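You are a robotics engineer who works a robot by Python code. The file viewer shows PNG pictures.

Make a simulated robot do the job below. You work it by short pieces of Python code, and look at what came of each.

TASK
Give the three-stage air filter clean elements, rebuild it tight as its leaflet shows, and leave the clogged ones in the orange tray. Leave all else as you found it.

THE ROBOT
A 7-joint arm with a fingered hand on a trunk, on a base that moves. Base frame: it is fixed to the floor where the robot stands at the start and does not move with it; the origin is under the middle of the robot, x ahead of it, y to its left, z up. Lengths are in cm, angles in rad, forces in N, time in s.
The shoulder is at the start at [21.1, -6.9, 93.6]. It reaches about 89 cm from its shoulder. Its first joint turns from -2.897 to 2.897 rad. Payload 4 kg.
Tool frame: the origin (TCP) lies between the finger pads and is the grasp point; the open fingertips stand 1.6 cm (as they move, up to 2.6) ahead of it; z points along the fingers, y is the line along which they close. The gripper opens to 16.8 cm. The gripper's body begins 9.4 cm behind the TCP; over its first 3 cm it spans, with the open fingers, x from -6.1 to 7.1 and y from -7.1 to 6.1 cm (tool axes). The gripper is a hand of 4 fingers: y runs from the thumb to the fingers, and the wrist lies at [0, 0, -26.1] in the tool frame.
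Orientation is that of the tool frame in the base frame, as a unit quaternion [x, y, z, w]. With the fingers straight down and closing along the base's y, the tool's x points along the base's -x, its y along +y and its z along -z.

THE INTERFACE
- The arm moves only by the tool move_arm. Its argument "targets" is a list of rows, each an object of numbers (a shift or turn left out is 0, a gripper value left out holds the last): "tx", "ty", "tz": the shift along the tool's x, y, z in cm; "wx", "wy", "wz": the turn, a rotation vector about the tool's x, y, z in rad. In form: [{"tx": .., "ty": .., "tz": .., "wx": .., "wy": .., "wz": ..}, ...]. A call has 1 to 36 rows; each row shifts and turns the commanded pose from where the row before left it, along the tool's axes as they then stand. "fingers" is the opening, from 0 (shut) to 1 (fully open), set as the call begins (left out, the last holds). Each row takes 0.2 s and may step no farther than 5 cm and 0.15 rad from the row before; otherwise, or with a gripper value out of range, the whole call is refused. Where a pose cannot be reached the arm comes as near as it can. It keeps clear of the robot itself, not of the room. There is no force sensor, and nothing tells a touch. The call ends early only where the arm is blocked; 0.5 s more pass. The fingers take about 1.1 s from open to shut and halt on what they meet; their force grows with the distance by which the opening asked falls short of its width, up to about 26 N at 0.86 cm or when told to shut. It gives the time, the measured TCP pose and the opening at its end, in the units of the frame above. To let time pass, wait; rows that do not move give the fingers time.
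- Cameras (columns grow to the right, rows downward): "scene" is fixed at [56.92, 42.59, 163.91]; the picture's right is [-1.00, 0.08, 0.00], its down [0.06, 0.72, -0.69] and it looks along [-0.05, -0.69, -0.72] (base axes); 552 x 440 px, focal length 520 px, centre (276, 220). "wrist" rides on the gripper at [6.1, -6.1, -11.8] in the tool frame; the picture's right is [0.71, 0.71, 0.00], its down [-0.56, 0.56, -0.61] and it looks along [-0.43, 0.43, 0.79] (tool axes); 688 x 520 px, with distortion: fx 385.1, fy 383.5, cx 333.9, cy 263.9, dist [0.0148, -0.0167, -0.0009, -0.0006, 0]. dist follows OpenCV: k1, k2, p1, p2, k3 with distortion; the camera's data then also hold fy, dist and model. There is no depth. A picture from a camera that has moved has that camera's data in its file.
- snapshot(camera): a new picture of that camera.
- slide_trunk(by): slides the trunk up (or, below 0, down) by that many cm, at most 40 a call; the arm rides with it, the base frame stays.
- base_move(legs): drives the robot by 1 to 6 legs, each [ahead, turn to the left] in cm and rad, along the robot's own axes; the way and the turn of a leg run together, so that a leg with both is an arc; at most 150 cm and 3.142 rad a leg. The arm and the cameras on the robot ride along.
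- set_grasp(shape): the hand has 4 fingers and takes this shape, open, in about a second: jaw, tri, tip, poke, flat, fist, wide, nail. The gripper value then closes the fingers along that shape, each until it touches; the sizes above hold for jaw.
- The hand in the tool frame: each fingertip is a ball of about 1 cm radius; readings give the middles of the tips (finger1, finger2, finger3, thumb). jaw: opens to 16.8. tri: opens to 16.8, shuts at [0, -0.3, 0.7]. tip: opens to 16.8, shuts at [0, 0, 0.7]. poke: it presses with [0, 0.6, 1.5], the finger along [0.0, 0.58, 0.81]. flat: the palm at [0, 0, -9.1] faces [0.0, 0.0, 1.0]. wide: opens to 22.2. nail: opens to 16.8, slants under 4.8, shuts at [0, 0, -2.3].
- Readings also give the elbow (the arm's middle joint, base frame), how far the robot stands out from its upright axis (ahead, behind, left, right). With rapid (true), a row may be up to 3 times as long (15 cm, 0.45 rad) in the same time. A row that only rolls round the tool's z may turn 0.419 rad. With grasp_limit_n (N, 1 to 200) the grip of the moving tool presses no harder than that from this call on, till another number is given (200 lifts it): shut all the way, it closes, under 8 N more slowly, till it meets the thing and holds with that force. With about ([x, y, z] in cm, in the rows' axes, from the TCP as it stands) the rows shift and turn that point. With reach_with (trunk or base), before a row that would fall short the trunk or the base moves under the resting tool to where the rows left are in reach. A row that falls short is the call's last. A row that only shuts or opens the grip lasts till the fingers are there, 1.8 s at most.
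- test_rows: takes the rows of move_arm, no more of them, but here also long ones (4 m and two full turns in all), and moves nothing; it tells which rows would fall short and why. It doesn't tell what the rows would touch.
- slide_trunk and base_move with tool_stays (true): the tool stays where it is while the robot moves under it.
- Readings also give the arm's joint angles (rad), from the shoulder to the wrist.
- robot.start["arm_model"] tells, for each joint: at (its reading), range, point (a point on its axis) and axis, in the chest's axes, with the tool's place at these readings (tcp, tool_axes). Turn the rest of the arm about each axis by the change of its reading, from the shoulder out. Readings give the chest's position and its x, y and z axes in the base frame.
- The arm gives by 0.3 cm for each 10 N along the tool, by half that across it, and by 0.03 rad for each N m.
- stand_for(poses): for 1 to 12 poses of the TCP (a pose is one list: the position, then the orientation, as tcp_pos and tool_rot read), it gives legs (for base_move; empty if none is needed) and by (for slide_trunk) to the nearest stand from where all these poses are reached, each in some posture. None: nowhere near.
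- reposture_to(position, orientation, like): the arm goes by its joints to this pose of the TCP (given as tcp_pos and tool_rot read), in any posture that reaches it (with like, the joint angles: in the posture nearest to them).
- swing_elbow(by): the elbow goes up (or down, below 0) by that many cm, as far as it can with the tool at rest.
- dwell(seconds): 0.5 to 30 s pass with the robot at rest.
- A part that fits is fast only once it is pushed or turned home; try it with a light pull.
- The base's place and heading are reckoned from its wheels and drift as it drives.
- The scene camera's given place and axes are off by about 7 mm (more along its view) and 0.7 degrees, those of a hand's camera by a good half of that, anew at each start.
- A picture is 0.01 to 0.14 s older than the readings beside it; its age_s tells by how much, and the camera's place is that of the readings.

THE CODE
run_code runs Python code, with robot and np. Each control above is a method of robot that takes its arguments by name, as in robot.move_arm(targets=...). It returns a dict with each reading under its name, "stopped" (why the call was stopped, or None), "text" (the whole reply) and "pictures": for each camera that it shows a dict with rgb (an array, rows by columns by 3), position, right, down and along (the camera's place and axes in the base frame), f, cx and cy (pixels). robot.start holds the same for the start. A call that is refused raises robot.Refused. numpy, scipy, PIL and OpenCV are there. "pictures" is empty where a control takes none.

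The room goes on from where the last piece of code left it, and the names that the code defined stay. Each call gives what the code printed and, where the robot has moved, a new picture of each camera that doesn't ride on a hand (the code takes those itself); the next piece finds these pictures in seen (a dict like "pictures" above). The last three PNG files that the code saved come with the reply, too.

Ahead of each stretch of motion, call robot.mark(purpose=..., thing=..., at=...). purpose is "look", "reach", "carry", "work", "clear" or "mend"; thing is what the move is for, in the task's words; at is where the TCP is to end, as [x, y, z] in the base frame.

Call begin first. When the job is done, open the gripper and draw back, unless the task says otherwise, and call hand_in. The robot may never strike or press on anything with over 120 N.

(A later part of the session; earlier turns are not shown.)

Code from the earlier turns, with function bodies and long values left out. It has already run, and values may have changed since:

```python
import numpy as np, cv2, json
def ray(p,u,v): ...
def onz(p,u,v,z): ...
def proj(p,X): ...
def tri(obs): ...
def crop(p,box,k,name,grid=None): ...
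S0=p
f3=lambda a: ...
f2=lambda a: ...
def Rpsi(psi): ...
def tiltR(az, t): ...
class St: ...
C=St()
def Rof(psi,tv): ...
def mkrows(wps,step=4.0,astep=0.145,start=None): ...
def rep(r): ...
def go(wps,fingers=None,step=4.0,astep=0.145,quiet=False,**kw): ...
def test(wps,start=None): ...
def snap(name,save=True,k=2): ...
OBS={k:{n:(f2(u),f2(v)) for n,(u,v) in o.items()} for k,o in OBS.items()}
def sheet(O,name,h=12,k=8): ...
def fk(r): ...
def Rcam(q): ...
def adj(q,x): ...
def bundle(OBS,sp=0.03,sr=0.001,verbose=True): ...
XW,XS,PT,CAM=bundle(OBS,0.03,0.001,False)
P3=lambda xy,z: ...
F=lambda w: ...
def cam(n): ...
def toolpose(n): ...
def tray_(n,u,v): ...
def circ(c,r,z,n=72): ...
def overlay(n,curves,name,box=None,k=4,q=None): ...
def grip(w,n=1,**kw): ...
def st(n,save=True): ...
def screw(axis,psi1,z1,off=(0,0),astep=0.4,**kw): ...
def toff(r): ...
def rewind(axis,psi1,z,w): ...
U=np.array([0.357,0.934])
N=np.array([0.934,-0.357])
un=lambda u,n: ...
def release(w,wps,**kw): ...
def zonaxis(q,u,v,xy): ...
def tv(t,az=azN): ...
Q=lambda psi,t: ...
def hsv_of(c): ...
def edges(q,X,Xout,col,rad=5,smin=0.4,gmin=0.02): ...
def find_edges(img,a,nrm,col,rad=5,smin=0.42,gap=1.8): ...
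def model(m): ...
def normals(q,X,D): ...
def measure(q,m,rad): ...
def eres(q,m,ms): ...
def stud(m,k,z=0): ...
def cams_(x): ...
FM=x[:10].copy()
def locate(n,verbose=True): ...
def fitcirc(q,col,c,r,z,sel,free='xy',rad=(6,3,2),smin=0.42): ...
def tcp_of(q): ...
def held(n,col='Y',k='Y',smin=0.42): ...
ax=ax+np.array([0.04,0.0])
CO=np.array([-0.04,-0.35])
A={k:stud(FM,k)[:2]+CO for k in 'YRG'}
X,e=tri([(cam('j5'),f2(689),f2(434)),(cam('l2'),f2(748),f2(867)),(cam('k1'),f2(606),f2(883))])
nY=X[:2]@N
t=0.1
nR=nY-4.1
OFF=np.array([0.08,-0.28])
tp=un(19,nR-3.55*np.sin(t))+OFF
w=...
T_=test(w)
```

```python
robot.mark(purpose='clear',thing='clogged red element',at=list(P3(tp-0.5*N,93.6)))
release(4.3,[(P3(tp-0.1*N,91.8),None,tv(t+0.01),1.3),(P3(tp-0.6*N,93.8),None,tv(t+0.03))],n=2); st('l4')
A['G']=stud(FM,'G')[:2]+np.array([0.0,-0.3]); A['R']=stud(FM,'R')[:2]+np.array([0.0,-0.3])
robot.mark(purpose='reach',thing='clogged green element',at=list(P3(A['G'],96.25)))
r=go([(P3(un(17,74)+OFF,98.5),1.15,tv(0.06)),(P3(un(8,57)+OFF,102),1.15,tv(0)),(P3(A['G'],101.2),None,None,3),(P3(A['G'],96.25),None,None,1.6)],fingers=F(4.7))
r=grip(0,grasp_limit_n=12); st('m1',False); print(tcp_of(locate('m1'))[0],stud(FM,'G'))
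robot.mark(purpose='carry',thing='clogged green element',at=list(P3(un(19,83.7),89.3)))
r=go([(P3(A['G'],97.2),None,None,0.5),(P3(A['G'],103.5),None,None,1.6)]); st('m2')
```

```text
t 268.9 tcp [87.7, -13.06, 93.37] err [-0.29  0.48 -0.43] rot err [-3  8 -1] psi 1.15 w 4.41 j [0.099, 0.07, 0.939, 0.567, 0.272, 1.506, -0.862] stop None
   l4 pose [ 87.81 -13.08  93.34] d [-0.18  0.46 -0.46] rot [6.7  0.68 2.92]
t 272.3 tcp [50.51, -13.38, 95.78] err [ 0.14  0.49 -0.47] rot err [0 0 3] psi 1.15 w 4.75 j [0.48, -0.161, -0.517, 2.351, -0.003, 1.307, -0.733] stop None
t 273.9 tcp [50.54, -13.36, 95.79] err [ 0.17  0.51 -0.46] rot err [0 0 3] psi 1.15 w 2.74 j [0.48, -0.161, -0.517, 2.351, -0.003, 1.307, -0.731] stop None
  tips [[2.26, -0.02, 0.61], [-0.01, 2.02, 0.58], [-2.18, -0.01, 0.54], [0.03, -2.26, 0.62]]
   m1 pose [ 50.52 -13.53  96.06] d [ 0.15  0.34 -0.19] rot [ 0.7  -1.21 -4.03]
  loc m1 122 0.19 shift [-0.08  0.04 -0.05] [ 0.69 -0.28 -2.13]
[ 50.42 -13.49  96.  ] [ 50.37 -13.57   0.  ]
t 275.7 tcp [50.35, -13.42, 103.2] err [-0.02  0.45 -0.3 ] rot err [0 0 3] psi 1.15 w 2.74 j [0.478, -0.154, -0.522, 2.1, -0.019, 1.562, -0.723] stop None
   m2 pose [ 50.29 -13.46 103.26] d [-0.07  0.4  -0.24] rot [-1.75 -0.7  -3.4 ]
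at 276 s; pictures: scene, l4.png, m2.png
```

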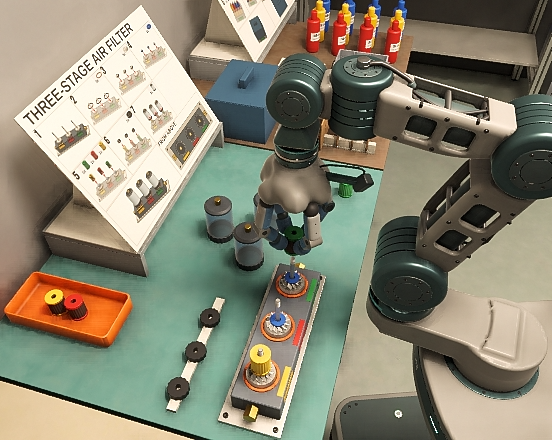

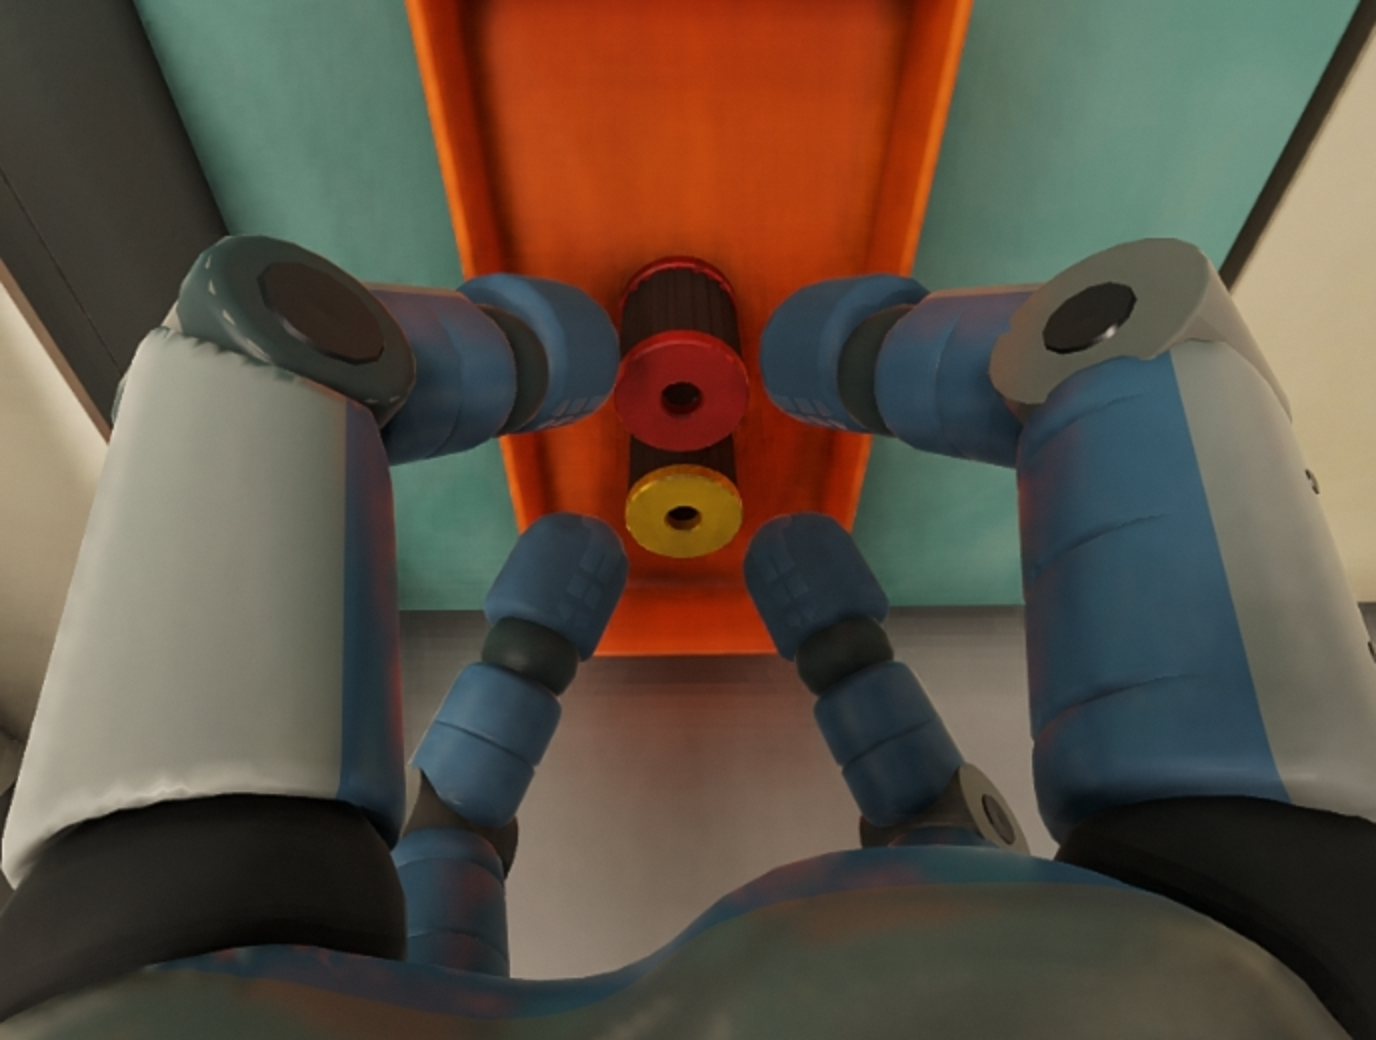

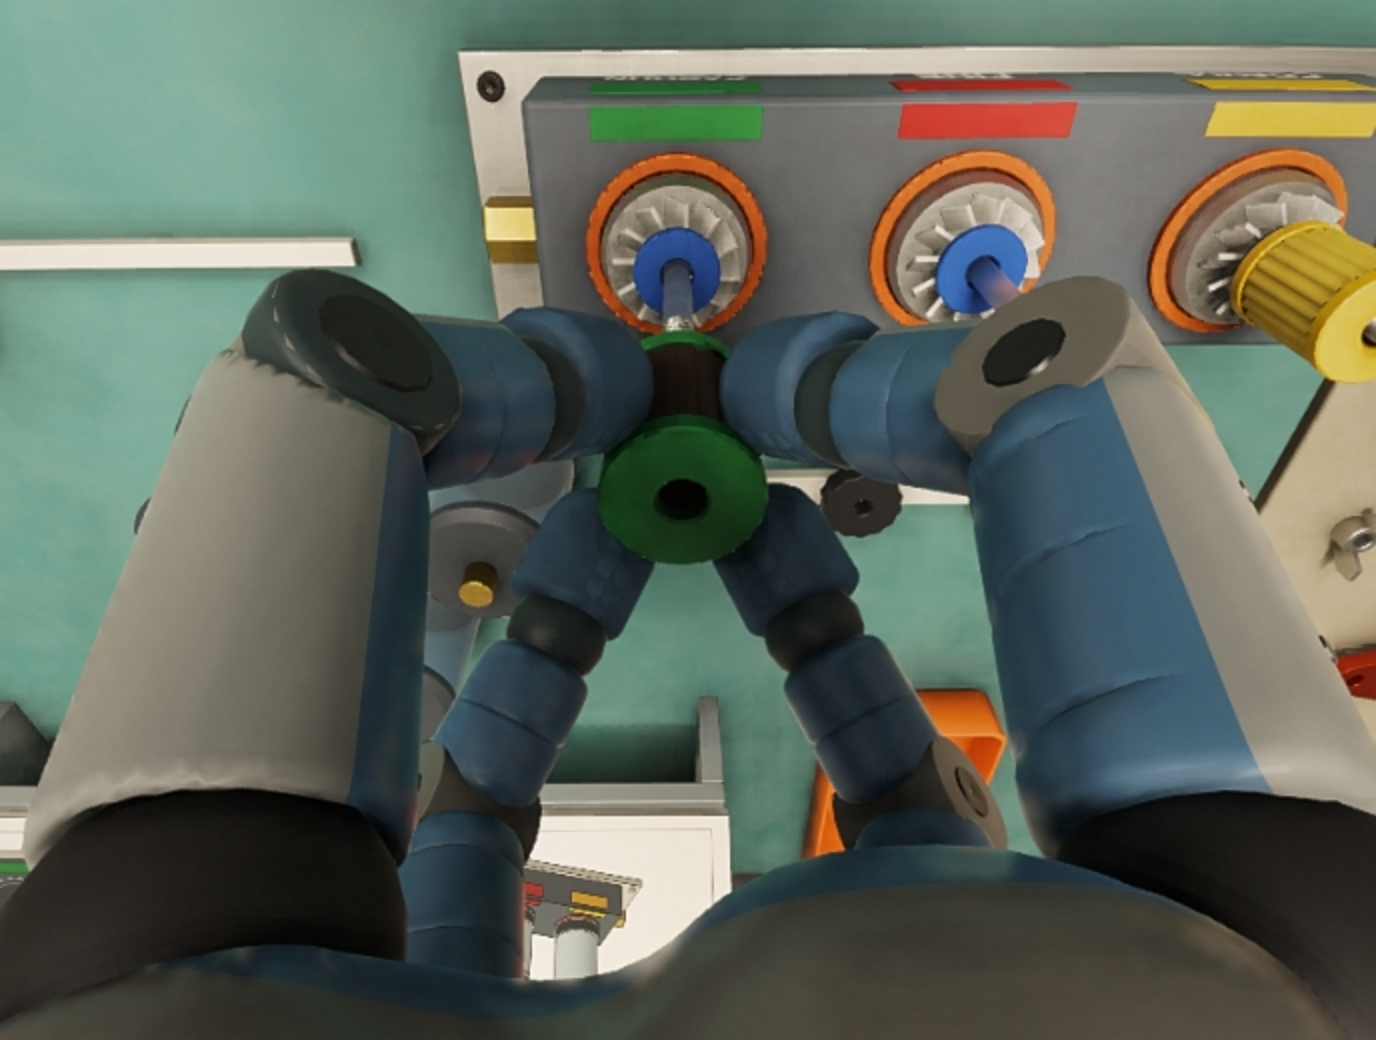

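```python
X=onz(cam('l4'),f2(681),f2(397),89.35); print(X@np.r_[U,0],X@np.r_[N,0])
nG=X[:2]@N-4.0; t=0.03; OFF=np.array([0.08,-0.33])
tp=un(19,nG-3.55*np.sin(t))+OFF
w=[(P3(un(14,65)+OFF,102),1.15,tv(0.0)),(P3(un(19,78)+OFF,96.5),1.15,tv(0.03)),(P3(tp-0.2*N,93.6),1.15,tv(t)),(P3(tp,90.4),None,tv(t),1.5),(P3(tp,89.3),None,None,0.5)]
T_=test(w); print(T_); assert T_.startswith('every')
r=go(w); st('m3')
# places of the clean red and green elements
eR,e=tri([(cam('a2'),*OBS['eR']['a2']),(cam('a3'),*OBS['eR']['a3']),(cam('c1'),f2(834),f2(828)),(cam('f4'),f2(58),f2(688)),(adj(S0,XS),311.3,181)]); print(eR,e)
eG,e=tri([(cam('c1'),f2(741),f2(855)),(cam('c2'),f2(1030),f2(762)),(adj(S0,XS),346.6,179.8)]); print(eG,e)
```

```text
19.1050424143689 87.5273767859648
every row is in reach
fingertips at the last pose, as now bent (base frame): [[83.7, -10.1, 88.2], [86.5, -11.3, 88.3], [85.5, -14.1, 88.3], [82.5, -13.0, 88.2]]
t 279.3 tcp [84.65, -12.02, 88.9] err [-0.13  0.35 -0.4 ] rot err [7 2 3] psi 1.15 w 2.76 j [0.269, -0.126, 0.841, 0.899, 0.035, 1.377, -0.595] stop None
   m3 pose [ 84.68 -12.09  89.22] d [-0.1   0.28 -0.08] rot [-0.05  6.82  0.58]
[ 43.13 -42.46  88.78] [0.07, 0.03, 0.07, 0.12, 0.1]
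[ 35.43 -41.63  89.12] [0.07, 0.16, 0.22]
at 279 s; pictures: scene, m3.png
```

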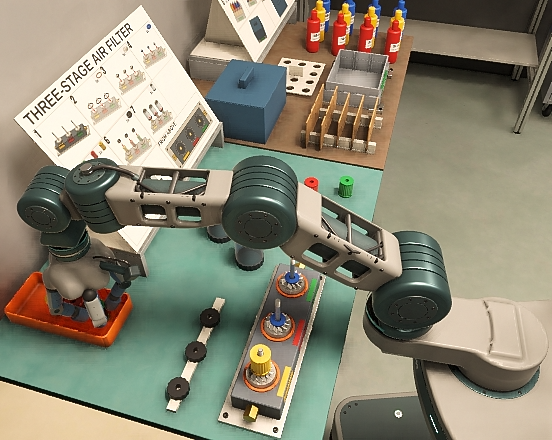

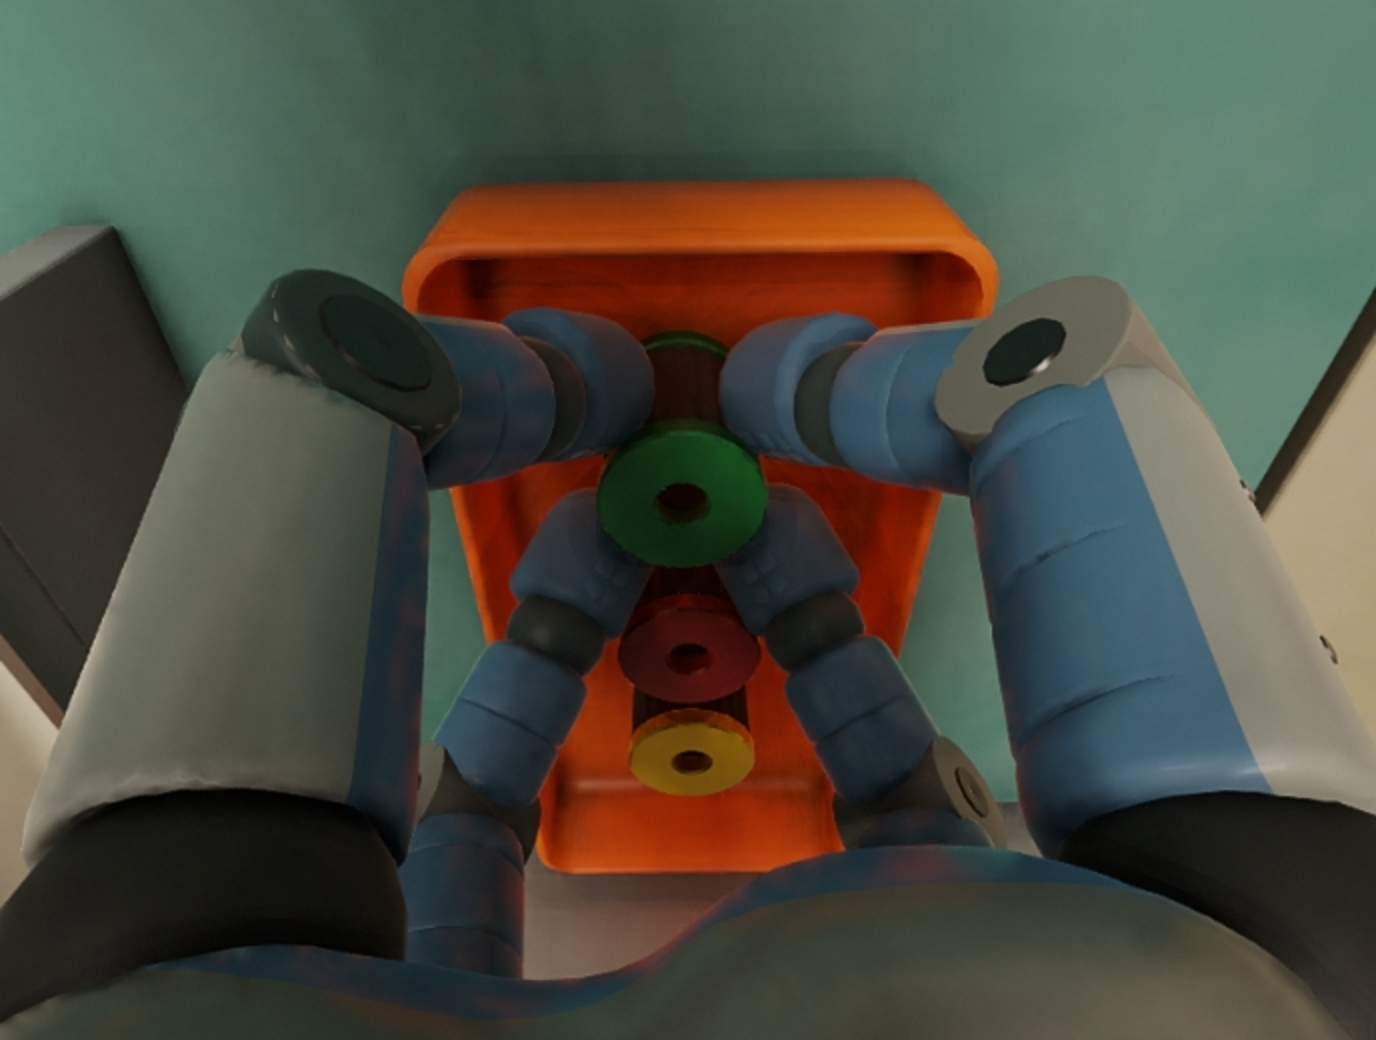

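```python
robot.mark(purpose='clear',thing='clogged green element',at=list(P3(tp-0.3*N,93.8)))
release(4.3,[(P3(tp,91.8),None,None,1.3),(P3(tp-0.3*N,93.8),None,None)],n=2); st('m4',False)
gR=np.array([43.1,-42.1])+np.array([0.0,-0.35])
robot.mark(purpose='reach',thing='clean red element',at=list(P3(gR,89.1)))
w=[(P3(un(15,72),99),1.15,tv(0)),(P3(un(0,62),101),None),(P3(un(-17,57),100),None),(P3(gR,94),None,None,3)]
T_=test(w); print(T_); assert T_.startswith('every')
r=go(w,fingers=F(4.8),step=4.5); st('n0')
```

```text
t 281.5 tcp [84.39, -11.94, 93.49] err [-0.11  0.32 -0.31] rot err [4 2 0] psi 1.15 w 4.49 j [0.243, -0.105, 0.826, 0.77, 0.11, 1.52, -0.667] stop None
   m4 pose [ 84.45 -11.77  93.59] d [-0.04  0.49 -0.21] rot [1.95 2.66 0.05]
every row is in reach
fingertips at the last pose, as now bent (base frame): [[41.7, -39.3, 93.1], [45.8, -40.9, 93.0], [44.2, -45.0, 93.0], [40.1, -43.4, 93.1]]
t 285.2 tcp [42.91, -42.02, 93.71] err [-0.19  0.43 -0.29] rot err [1 2 0] psi 1.15 w 5.05 j [1.086, -0.08, 0.037, 1.923, 0.003, 1.182, -1.428] stop None
   n0 pose [ 42.92 -42.04  93.94] d [-0.18  0.41 -0.06] rot [-2.57  0.55 -0.63]
at 285 s; pictures: scene, n0.png
```

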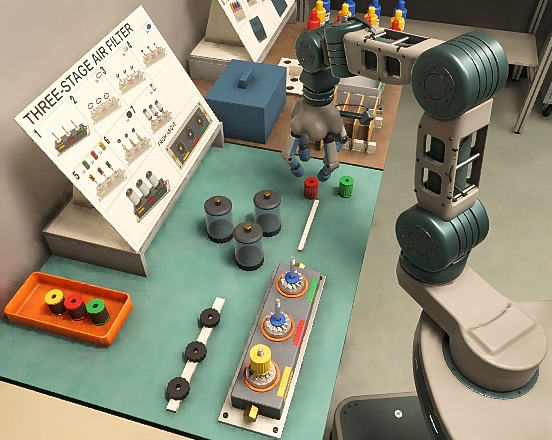

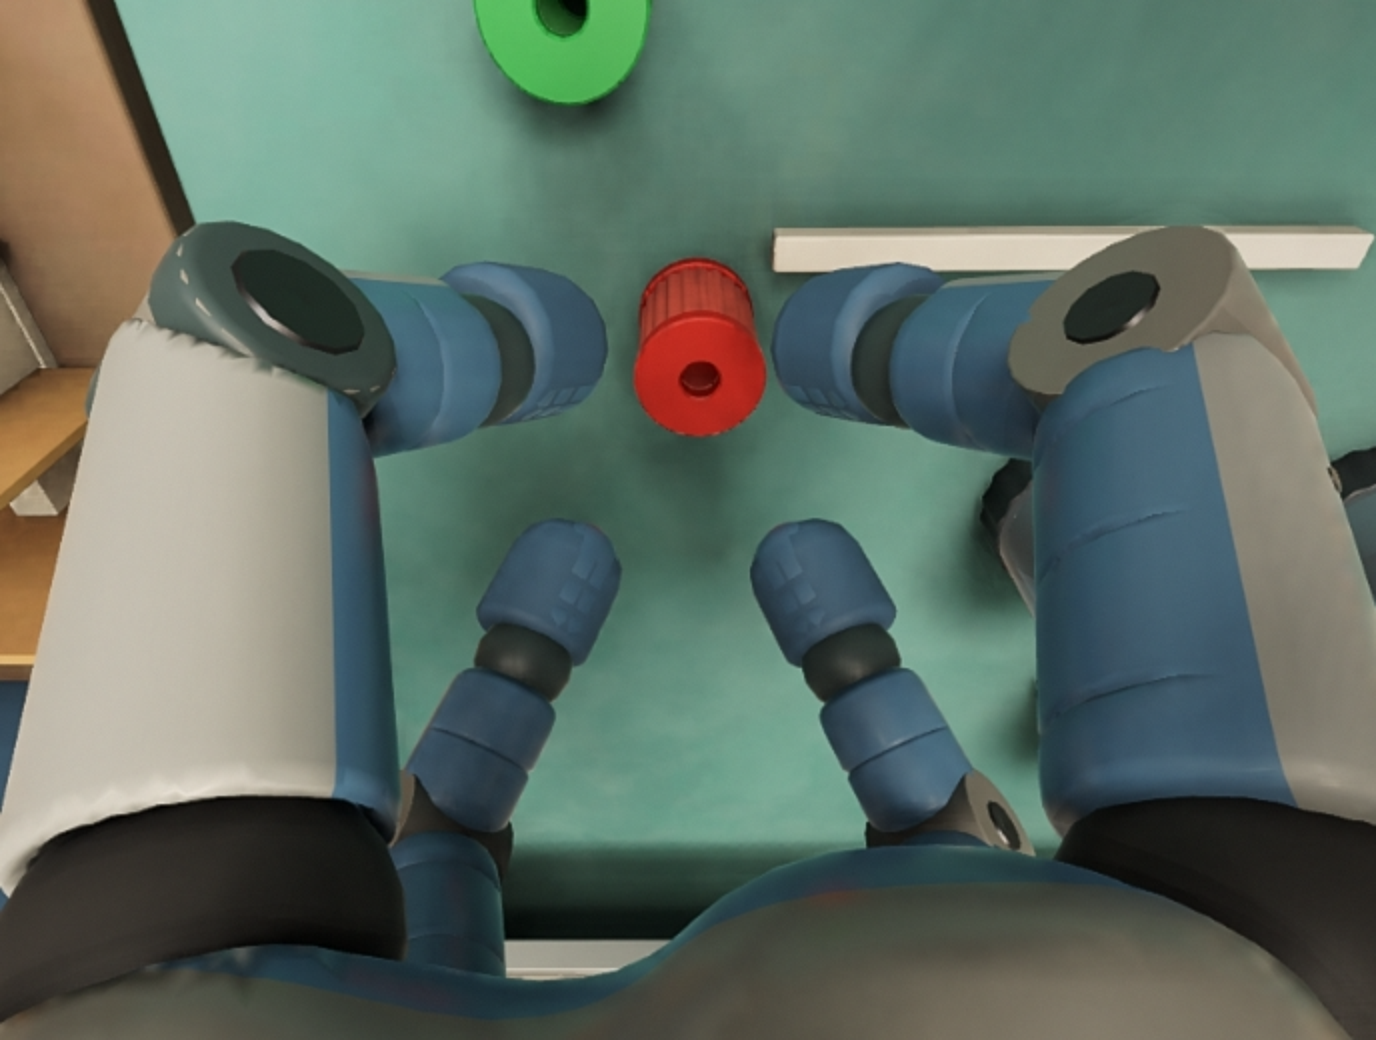

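```python
k=onz(cam('n0'),f2(700),f2(379),89.2); P,R=toolpose('n0'); print(k,k-P)
kG=onz(cam('n0'),f2(562),f2(8),89.2); gG=C.p[:2]+(kG-P)[:2]; print(kG,gG)
g=C.p[:2]+(k-P)[:2]
r=go([(P3(g,92.3),None),(P3(g,89.05),None,None,1.2)])
r=grip(0,grasp_limit_n=12); st('n1',False)
A['R']=stud(FM,'R')[:2]+np.array([-0.02,-0.38])
robot.mark(purpose='carry',thing='clean red element',at=list(P3(A['R'],96.1)))
r=go([(P3(g,93),None,None,2),(P3(un(-15,53),101.5),None),(P3(un(2,52),104),None),(P3(un(11,52),103.6),None),(P3(A['R'],102.7),None,None,2)]); st('n2'); P,t,b=held('n2','R','R')
```

```text
[ 43.27 -41.76  89.2 ] [ 0.35  0.29 -4.74]
[ 35.56 -41.61  89.2 ] [ 35.74 -42.02]
t 286.5 tcp [43.45, -41.99, 88.78] err [-0.    0.17 -0.27] rot err [ 2 -1  0] psi 1.15 w 5.05 j [1.077, -0.082, 0.105, 2.026, 0.005, 1.007, -1.415] stop None
t 288.4 tcp [43.44, -42.02, 88.81] err [-0.01  0.14 -0.24] rot err [3 1 0] psi 1.15 w 2.9 j [1.077, -0.082, 0.105, 2.026, 0.005, 1.009, -1.417] stop None
  tips [[2.42, -0.03, 0.58], [-0.01, 1.95, 0.73], [-2.0, 0.01, 0.71], [0.01, -2.43, 0.5]]
   n1 pose [ 43.37 -41.84  88.94] d [-0.08  0.32 -0.11] rot [-3.52  3.03 -0.5 ]
t 292.2 tcp [53.52, -5.18, 102.31] err [-0.    0.34 -0.39] rot err [ 3 -2  0] psi 1.15 w 2.86 j [0.218, -0.166, -0.489, 2.112, 0.082, 1.52, -0.552] stop None
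   n2 pose [ 53.54  -5.28 102.41] d [ 0.02  0.24 -0.29] rot [-4.53  1.68 -1.22]
  loc n2 170 0.22 shift [ 0.07 -0.   -0.02] [ 0.48 -1.64 -0.49]
  tcp [ 53.6   -5.3  102.38] top {'x': 53.407, 'y': -5.213, 'r': 1.545, 'z': 102.86, 'n': 52.0, 'rms': 0.313} bot {'x': 53.411, 'y': -5.298, 'r': 1.545, 'z': 98.86, 'n': 28.0, 'rms': 0.48} top->stud [0.13 0.07] bot->stud [0.13 0.16] top-tcp 0.48
at 292 s; pictures: scene, n2.png
```

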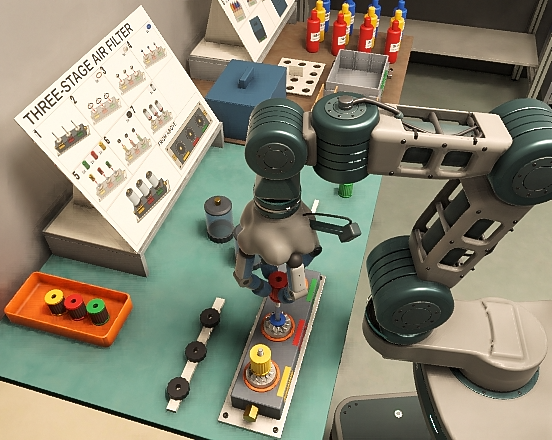

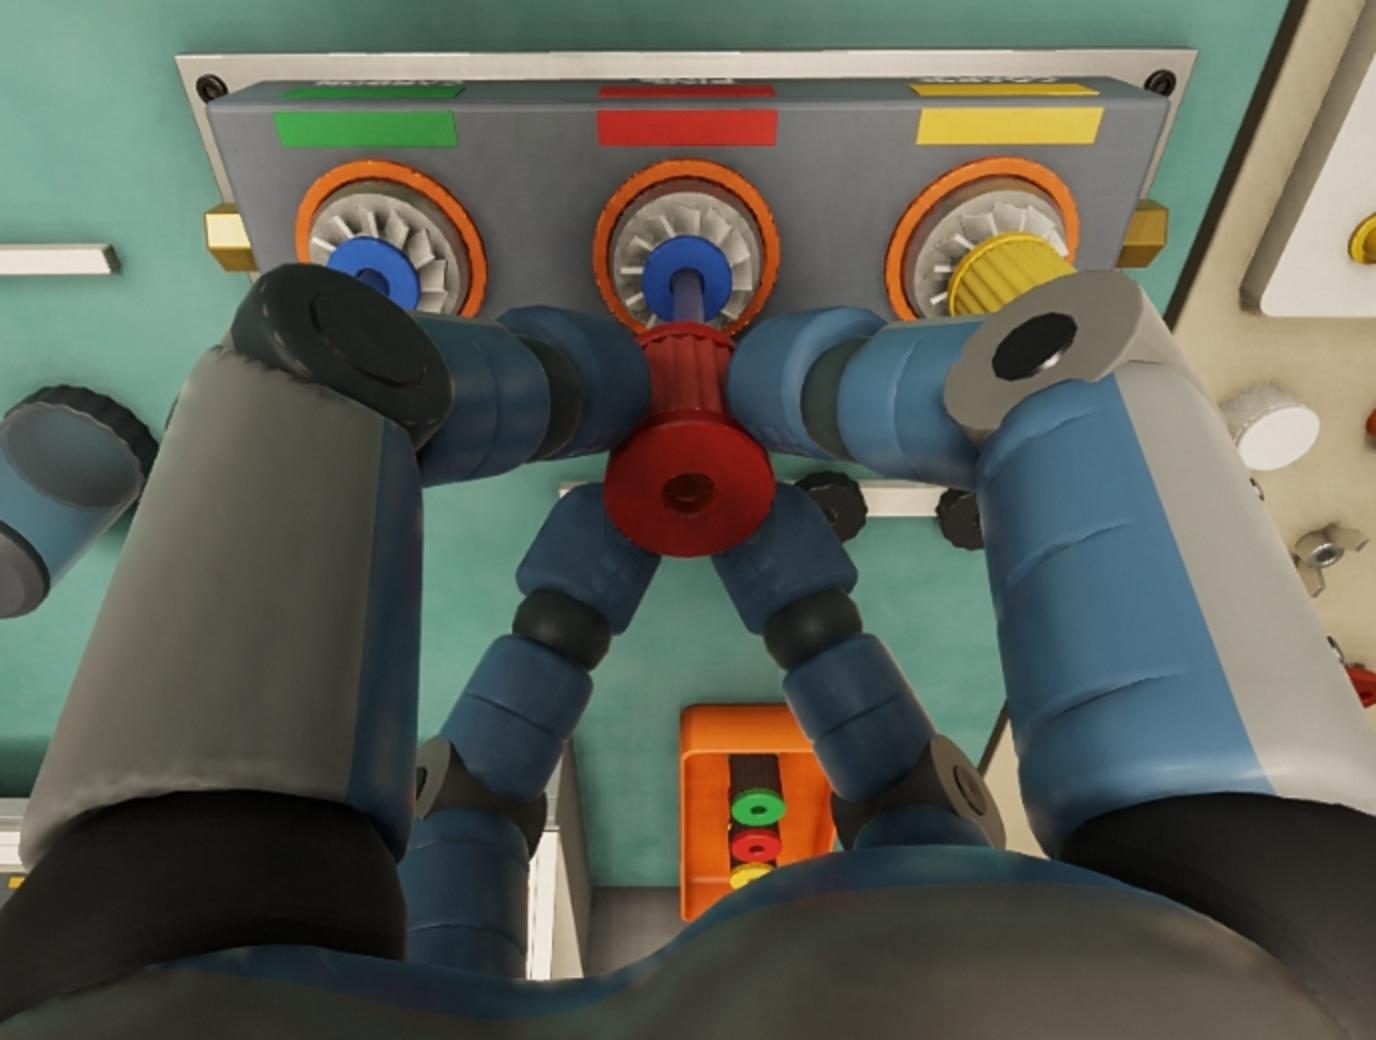

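```python
def put_element(t,b,k,tag):
    s_=stud(FM,k)[:2]; d=0.6*(s_-[b['x'],b['y']])+0.4*(s_-[t['x'],t['y']])+np.array([0.02,0]); ax=C.p[:2]+d; z=C.p[2]-b['z']
    r=go([(P3(ax,z+98.3),None),(P3(ax,z+97.0),None,None,0.35)]); st(tag+'a',False); P,t2,b2=held(tag+'a',k,k)
    if b2['z']>97.35: print('not started'); return ax,False
    ax=ax+0.5*(s_-[t2['x'],t2['y']])
    r=go([(P3(ax,z+94.4),None,None,0.9),(P3(ax,z+92.3),None,None,0.45)]); st(tag+'b'); held(tag+'b',k,k)
    return ax,True
ax,ok=put_element(t,b,'R','n3')
```

```text
t 293.7 tcp [53.56, -5.11, 100.56] err [-0.11  0.29 -0.28] rot err [4 0 0] psi 1.15 w 2.91 j [0.216, -0.15, -0.489, 2.173, 0.03, 1.459, -0.515] stop None
   n3a pose [ 53.63  -5.09 100.57] d [-0.04  0.31 -0.27] rot [-4.86  3.84  0.65]
  loc n3a 168 0.22 shift [ 0.1  -0.05  0.03] [ 0.06 -1.58  1.36]
  tcp [ 53.73  -5.16 100.6 ] top {'x': 53.647, 'y': -5.115, 'r': 1.545, 'z': 100.97, 'n': 50.0, 'rms': 0.259} bot {'x': 53.596, 'y': -5.158, 'r': 1.545, 'z': 96.97, 'n': 29.0, 'rms': 0.172} top->stud [-0.11 -0.03] bot->stud [-0.05  0.02] top-tcp 0.37
t 295.8 tcp [53.65, -5.14, 95.86] err [ 0.03  0.27 -0.28] rot err [ 2 -4  0] psi 1.15 w 2.98 j [0.218, -0.147, -0.478, 2.327, 0.01, 1.293, -0.501] stop None
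   n3b pose [53.73 -5.15 96.1 ] d [ 0.11  0.26 -0.04] rot [-4.47  0.24 -1.42]
  loc n3b 152 0.18 shift [-0.04 -0.01 -0.11] [ 1.64 -0.81 -0.17]
  tcp [53.67 -5.17 95.97] top {'x': 53.491, 'y': -5.094, 'r': 1.545, 'z': 96.454, 'n': 52.0, 'rms': 0.319} bot {'x': 53.523, 'y': -5.15, 'r': 1.545, 'z': 92.454, 'n': 29.0, 'rms': 0.155} top->stud [ 0.05 -0.05] bot->stud [0.02 0.01] top-tcp 0.48
at 296 s; pictures: scene, n3b.png
```

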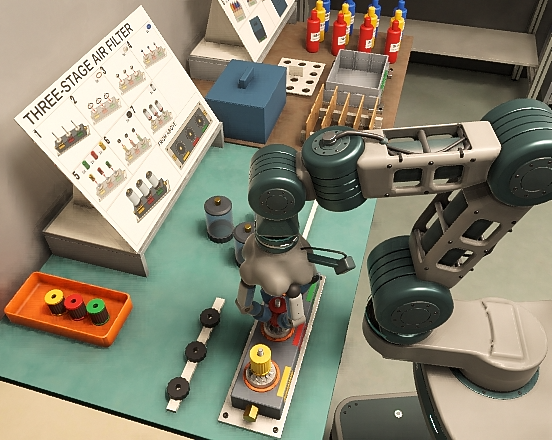

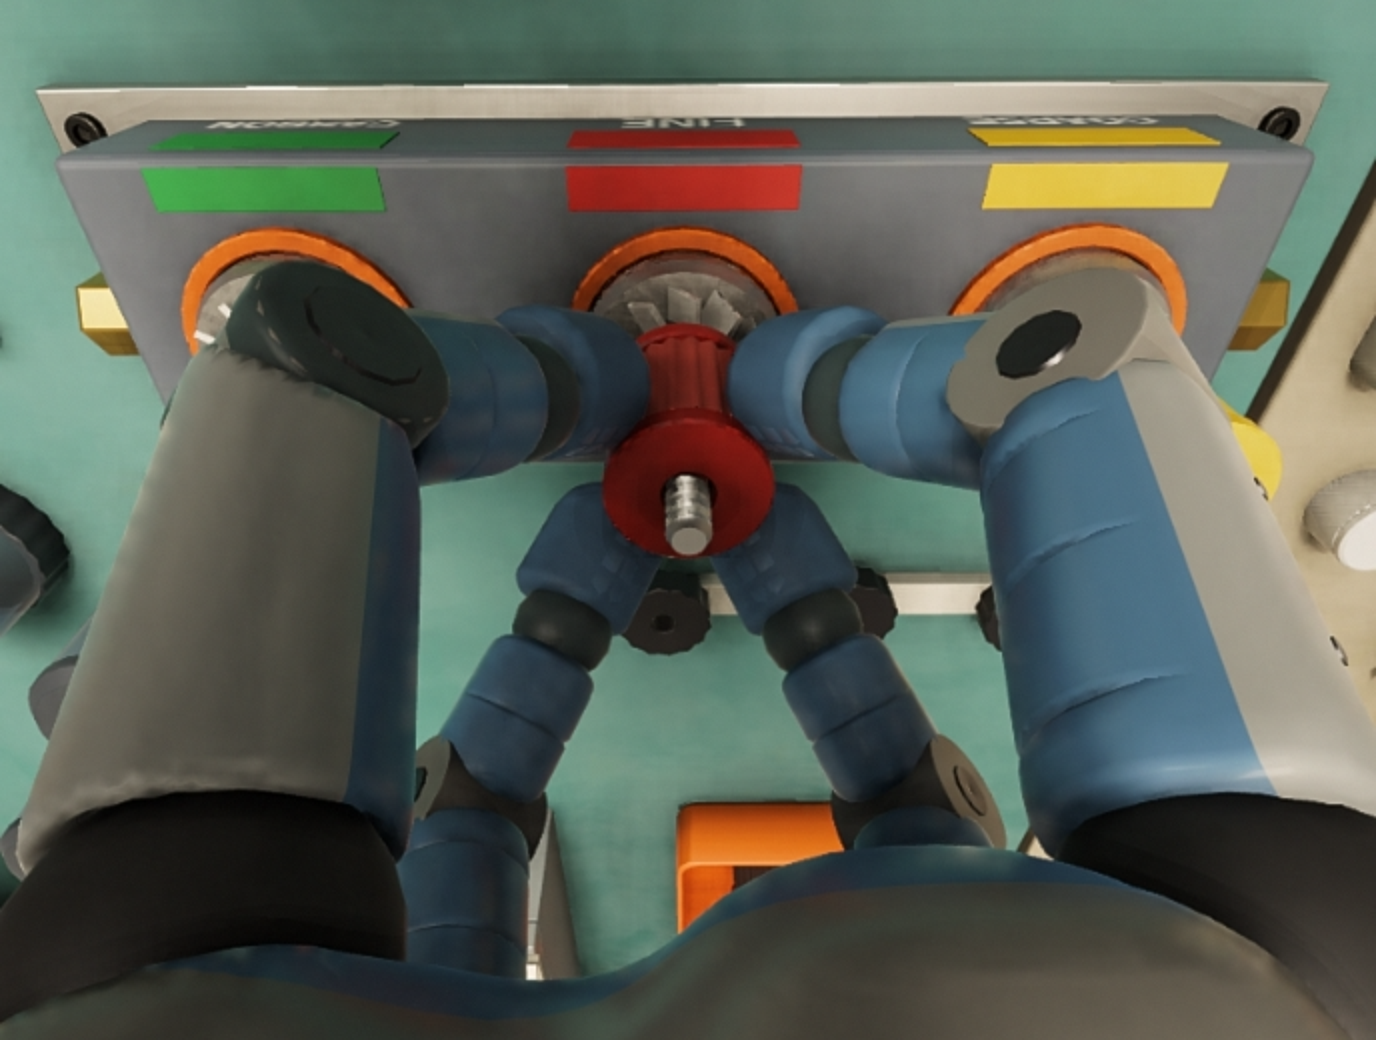

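```python
robot.mark(purpose='clear',thing='clean red element',at=list(P3(ax,101)))
release(4.6,[(P3(ax,101),None,None,2.4)],n=1)
gG=np.array([35.55,-42.0])
robot.mark(purpose='reach',thing='clean green element',at=list(P3(gG,89.05)))
w=[(P3(un(9,51.5),102),None),(P3(un(-5,50),101),None),(P3(un(-21,48.5),97),None),(P3(gG,93.3),None,None,2.5)]
T_=test(w); print(T_); assert T_.startswith('every')
r=go(w,step=4.5); st('o0')
t=fitcirc(cam('o0'),'G',toolpose('o0')[0],1.545,89.2,lambda a:abs(a)>85,'xy',smin=0.55); print(t, fitcirc(cam('o0'),'G',toolpose('o0')[0],1.545,89.2,lambda a:abs(a)>85,'xyz',smin=0.55))
print(fitcirc(cam('n0'),'R',toolpose('n0')[0],1.545,89.2,lambda a:abs(a)>85,'xyz'))
```

```text
t 297.7 tcp [53.46, -5.23, 100.65] err [-0.16  0.18 -0.35] rot err [ 2 -4  0] psi 1.15 w 4.61 j [0.218, -0.152, -0.496, 2.173, 0.03, 1.464, -0.515] stop None
every row is in reach
fingertips at the last pose, as now bent (base frame): [[34.1, -38.8, 92.5], [38.4, -40.4, 92.3], [36.7, -44.8, 92.4], [32.4, -43.1, 92.4]]
t 300.8 tcp [35.16, -41.69, 92.96] err [-0.39  0.31 -0.34] rot err [0 0 2] psi 1.15 w 4.61 j [1.216, -0.072, -0.094, 2.096, 0.003, 1.141, -1.567] stop None
   o0 pose [ 35.4  -41.72  93.33] d [-0.15  0.28  0.03] rot [-0.31  0.69 -1.58]
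{'x': 35.694, 'y': -41.702, 'r': 1.545, 'z': 89.2, 'n': 63.0, 'rms': 0.289} {'x': 35.589, 'y': -41.668, 'r': 1.545, 'z': 89.368, 'n': 62.0, 'rms': 0.237}
{'x': 43.285, 'y': -41.762, 'r': 1.545, 'z': 89.196, 'n': 63.0, 'rms': 0.113}
at 301 s; pictures: scene, o0.png
```

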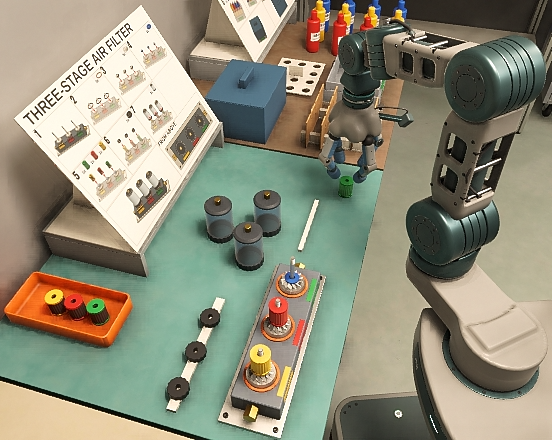

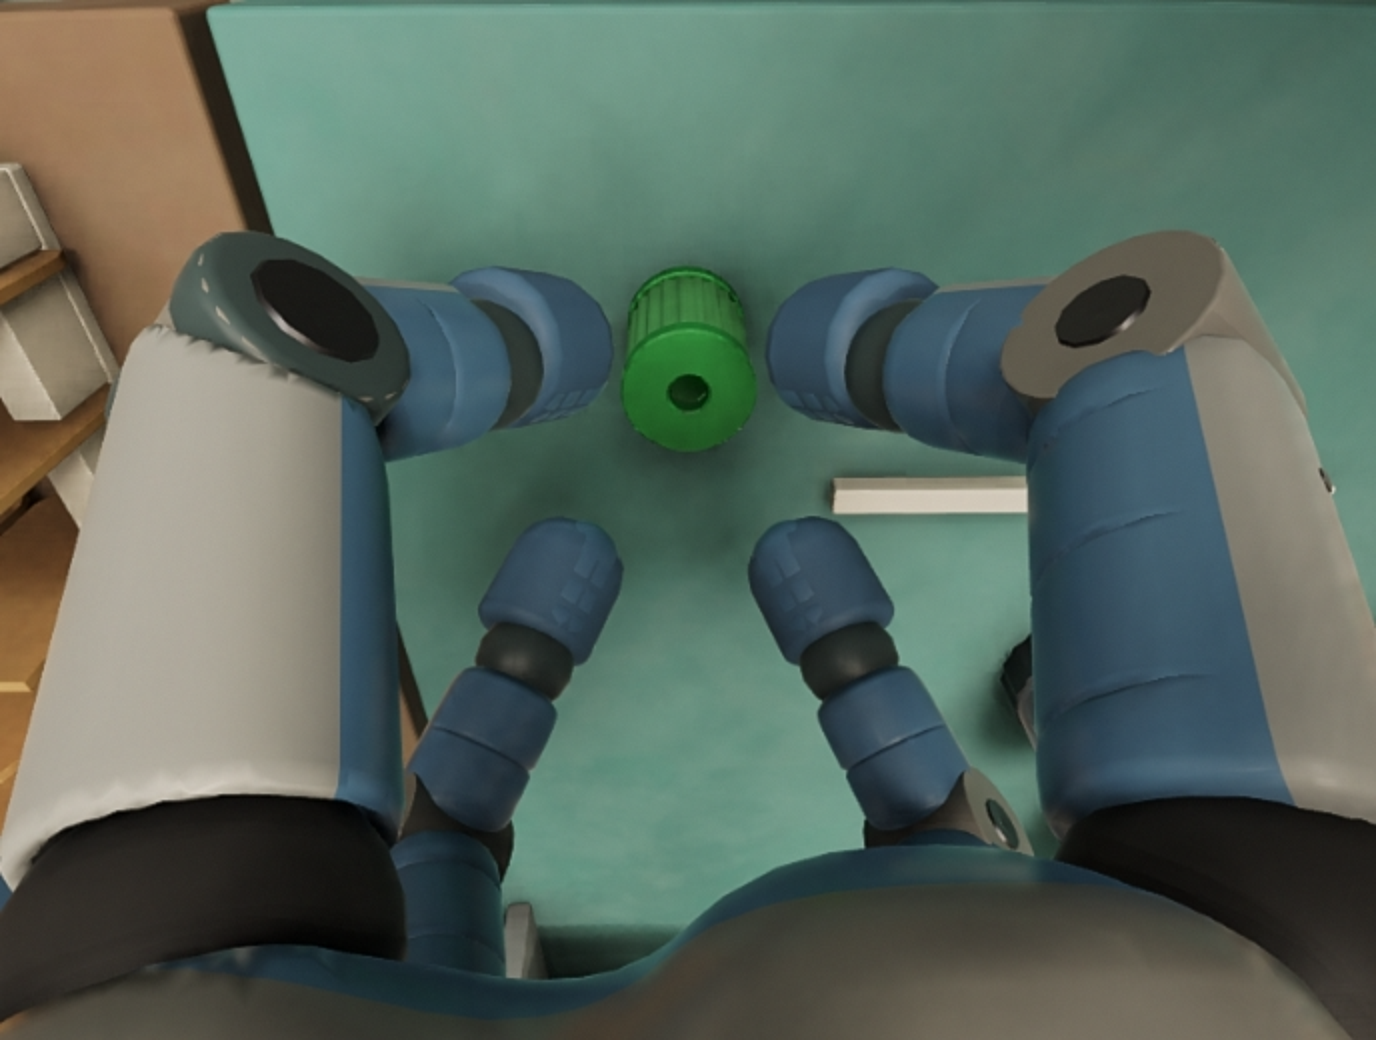

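```python
g=C.p[:2]+np.array([0.1,0.05])
r=go([(P3(g,89.05),None,None,1.3)])
r=grip(0,grasp_limit_n=12); st('o1',False)
A['G']=stud(FM,'G')[:2]+np.array([0.02,-0.33])
robot.mark(purpose='carry',thing='clean green element',at=list(P3(A['G'],96.1)))
r=go([(P3(g,93),None,None,2),(P3(un(-15,49.5),100.5),None),(P3(un(-1,51.5),103.8),None),(P3(A['G'],102.7),None,None,2)]); st('o2'); P,t,b=held('o2','G','G',0.55)
```

```text
t 302.1 tcp [35.61, -41.69, 88.79] err [-0.04  0.26 -0.26] rot err [ 3 -2  2] psi 1.15 w 4.61 j [1.211, -0.072, -0.028, 2.183, 0.005, 0.983, -1.562] stop None
t 303.4 tcp [35.6, -41.71, 88.82] err [-0.05  0.24 -0.23] rot err [ 1 -3  2] psi 1.15 w 2.65 j [1.211, -0.072, -0.028, 2.183, 0.005, 0.984, -1.562] stop None
  tips [[2.44, 0.09, 0.71], [0.04, 2.34, 0.7], [-2.16, -0.01, 0.66], [-0.01, -2.19, 0.68]]
   o1 pose [ 35.63 -41.75  88.86] d [-0.02  0.2  -0.19] rot [-4.32  1.56 -0.86]
t 307.5 tcp [50.31, -13.75, 102.23] err [-0.08  0.15 -0.47] rot err [1 2 2] psi 1.15 w 2.33 j [0.473, -0.126, -0.518, 2.131, -0.028, 1.531, -0.738] stop None
   o2 pose [ 50.36 -13.73 102.37] d [-0.03  0.17 -0.33] rot [ 2.77  1.89 -2.03]
  loc o2 162 0.2 shift [ 0.07 -0.03  0.03] [-0.67 -0.84 -1.  ]
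  tcp [ 50.43 -13.77 102.4 ] top {'x': 50.73, 'y': -13.667, 'r': 1.545, 'z': 102.5, 'n': 28.0, 'rms': 0.186} bot {'x': 50.714, 'y': -13.714, 'r': 1.545, 'z': 98.5, 'n': 22.0, 'rms': 0.959} top->stud [-0.36  0.1 ] bot->stud [-0.35  0.15] top-tcp 0.1
at 307 s; pictures: scene, o2.png
```

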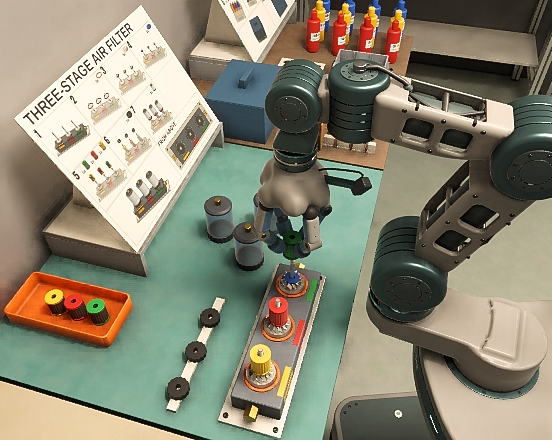

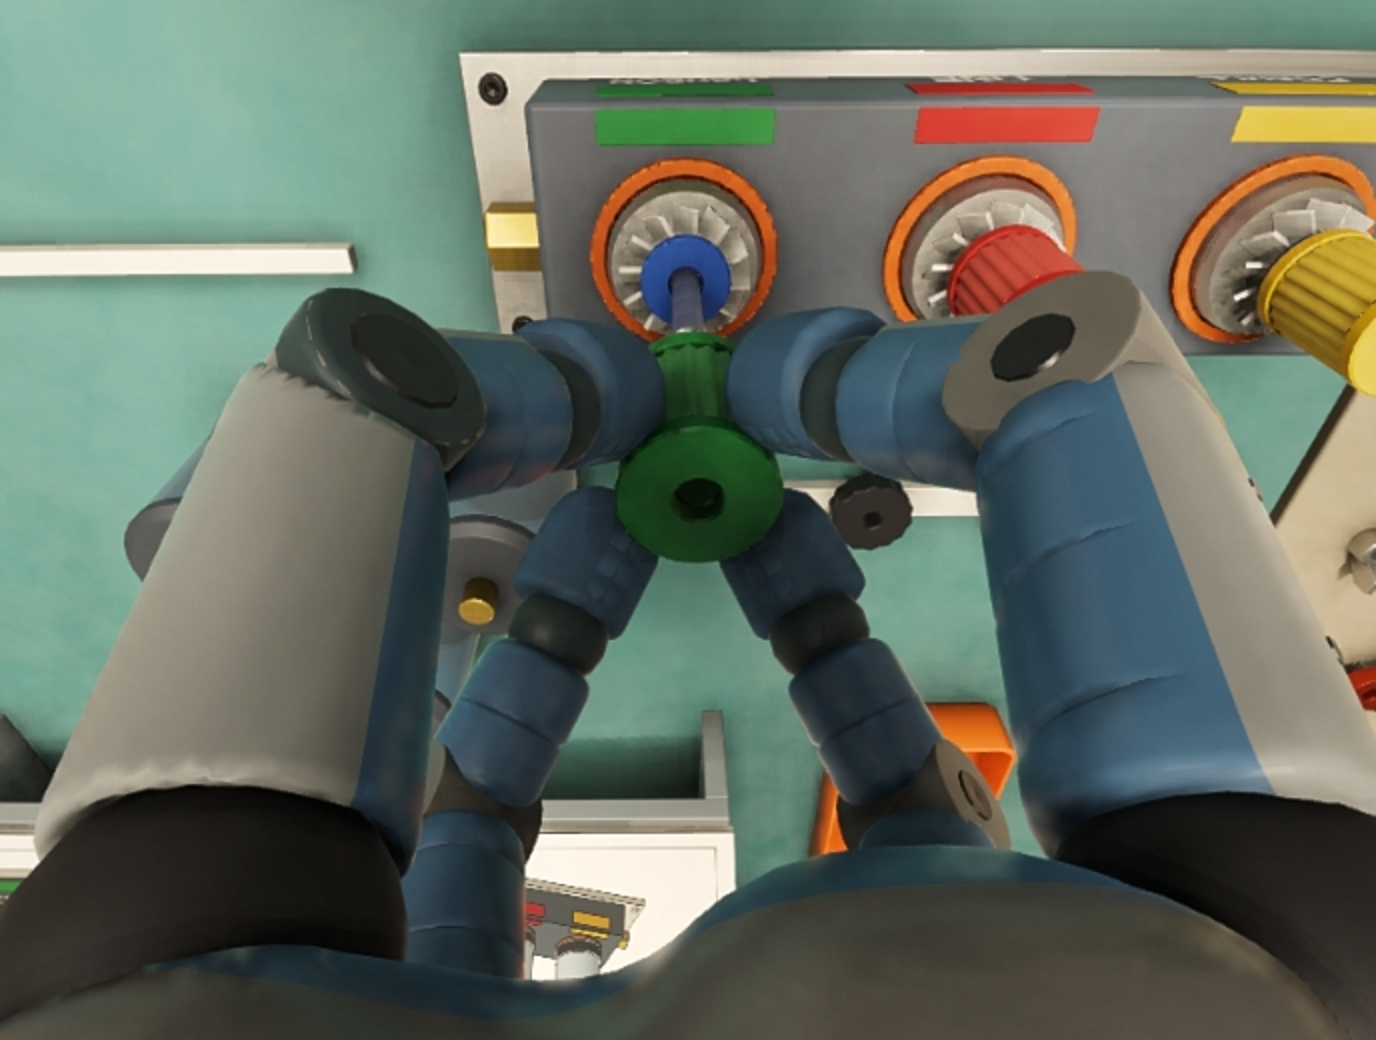

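```python
def bright(q,g=1.8):
    q=dict(q); q['rgb']=np.clip(q['rgb'].astype(float)*g,0,255).astype(np.uint8); return q
for n in ('o1','o2','m1'):
    q=locate(n) if n!='o1' else cam(n); P,R=tcp_of(q); qb=bright(q,2.2)
    t=fitcirc(qb,'G',P,1.545,P[2]+0.4,lambda a:abs(a)>85,'xyz',smin=0.55); print(n,P,t,t['z']-P[2],np.array([t['x'],t['y']])-P[:2])
    for dz in (0.3,0.4): 
        t=fitcirc(qb,'G',P,1.545,P[2]+dz,lambda a:abs(a)>85,'xy',smin=0.55); b=fitcirc(qb,'G',P,1.545,P[2]+dz-4,lambda a:abs(a)<50,'xy',smin=0.55); print('  ',dz,t,b)
q=locate('o2'); P,R=tcp_of(q); qb=bright(q,2.2); t=fitcirc(qb,'G',P,1.545,P[2]+0.4,lambda a:abs(a)>85,'xyz',smin=0.55)
overlay('o2',[circ((t['x'],t['y']),1.545,t['z']),circ((t['x'],t['y']),1.545,t['z']-4),circ(stud(FM,'G'),0.4,97.6,24),circ(stud(FM,'G'),0.4,94,24)],'ov.png',(290,110,410,295),8,q=qb); print(stud(FM,'G'))
```

```text
o1 [ 35.63 -41.75  88.86] {'x': 35.629, 'y': -41.55, 'r': 1.545, 'z': 89.179, 'n': 59.0, 'rms': 0.3} 0.3181337375177691 [-0.01  0.2 ]
   0.3 {'x': 35.644, 'y': -41.554, 'r': 1.545, 'z': 89.161, 'n': 58.0, 'rms': 0.32} {'x': 35.712, 'y': -41.59, 'r': 1.545, 'z': 85.161, 'n': 29.0, 'rms': 0.177}
   0.4 {'x': 35.557, 'y': -41.527, 'r': 1.545, 'z': 89.261, 'n': 57.0, 'rms': 0.305} {'x': 35.672, 'y': -41.58, 'r': 1.545, 'z': 85.261, 'n': 29.0, 'rms': 0.214}
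  loc o2 162 0.2 shift [ 0.07 -0.03  0.03] [-0.67 -0.84 -1.  ]
o2 [ 50.43 -13.77 102.4 ] {'x': 50.723, 'y': -13.67, 'r': 1.545, 'z': 102.499, 'n': 48.0, 'rms': 0.294} 0.10130938888953267 [0.29 0.1 ]
   0.3 {'x': 50.551, 'y': -13.626, 'r': 1.545, 'z': 102.698, 'n': 48.0, 'rms': 0.376} {'x': 50.63, 'y': -13.71, 'r': 1.545, 'z': 98.698, 'n': 23.0, 'rms': 0.908}
   0.4 {'x': 50.467, 'y': -13.609, 'r': 1.545, 'z': 102.798, 'n': 47.0, 'rms': 0.415} {'x': 50.587, 'y': -13.698, 'r': 1.545, 'z': 98.798, 'n': 23.0, 'rms': 0.911}
  loc m1 122 0.19 shift [-0.08  0.04 -0.05] [ 0.69 -0.28 -2.13]
m1 [ 50.42 -13.49  96.  ] {'x': 50.487, 'y': -13.628, 'r': 1.545, 'z': 96.289, 'n': 27.0, 'rms': 0.302} 0.2848961475046252 [ 0.06 -0.14]
   0.3 {'x': 50.474, 'y': -13.625, 'r': 1.545, 'z': 96.304, 'n': 29.0, 'rms': 0.313} {'x': 50.478, 'y': -13.743, 'r': 1.545, 'z': 92.304, 'n': 23.0, 'rms': 0.749}
   0.4 {'x': 50.393, 'y': -13.591, 'r': 1.545, 'z': 96.404, 'n': 29.0, 'rms': 0.378} {'x': 50.436, 'y': -13.728, 'r': 1.545, 'z': 92.404, 'n': 23.0, 'rms': 0.769}
  loc o2 162 0.2 shift [ 0.07 -0.03  0.03] [-0.67 -0.84 -1.  ]
[ 50.37 -13.57   0.  ]
at 307 s; pictures: ov.png
```

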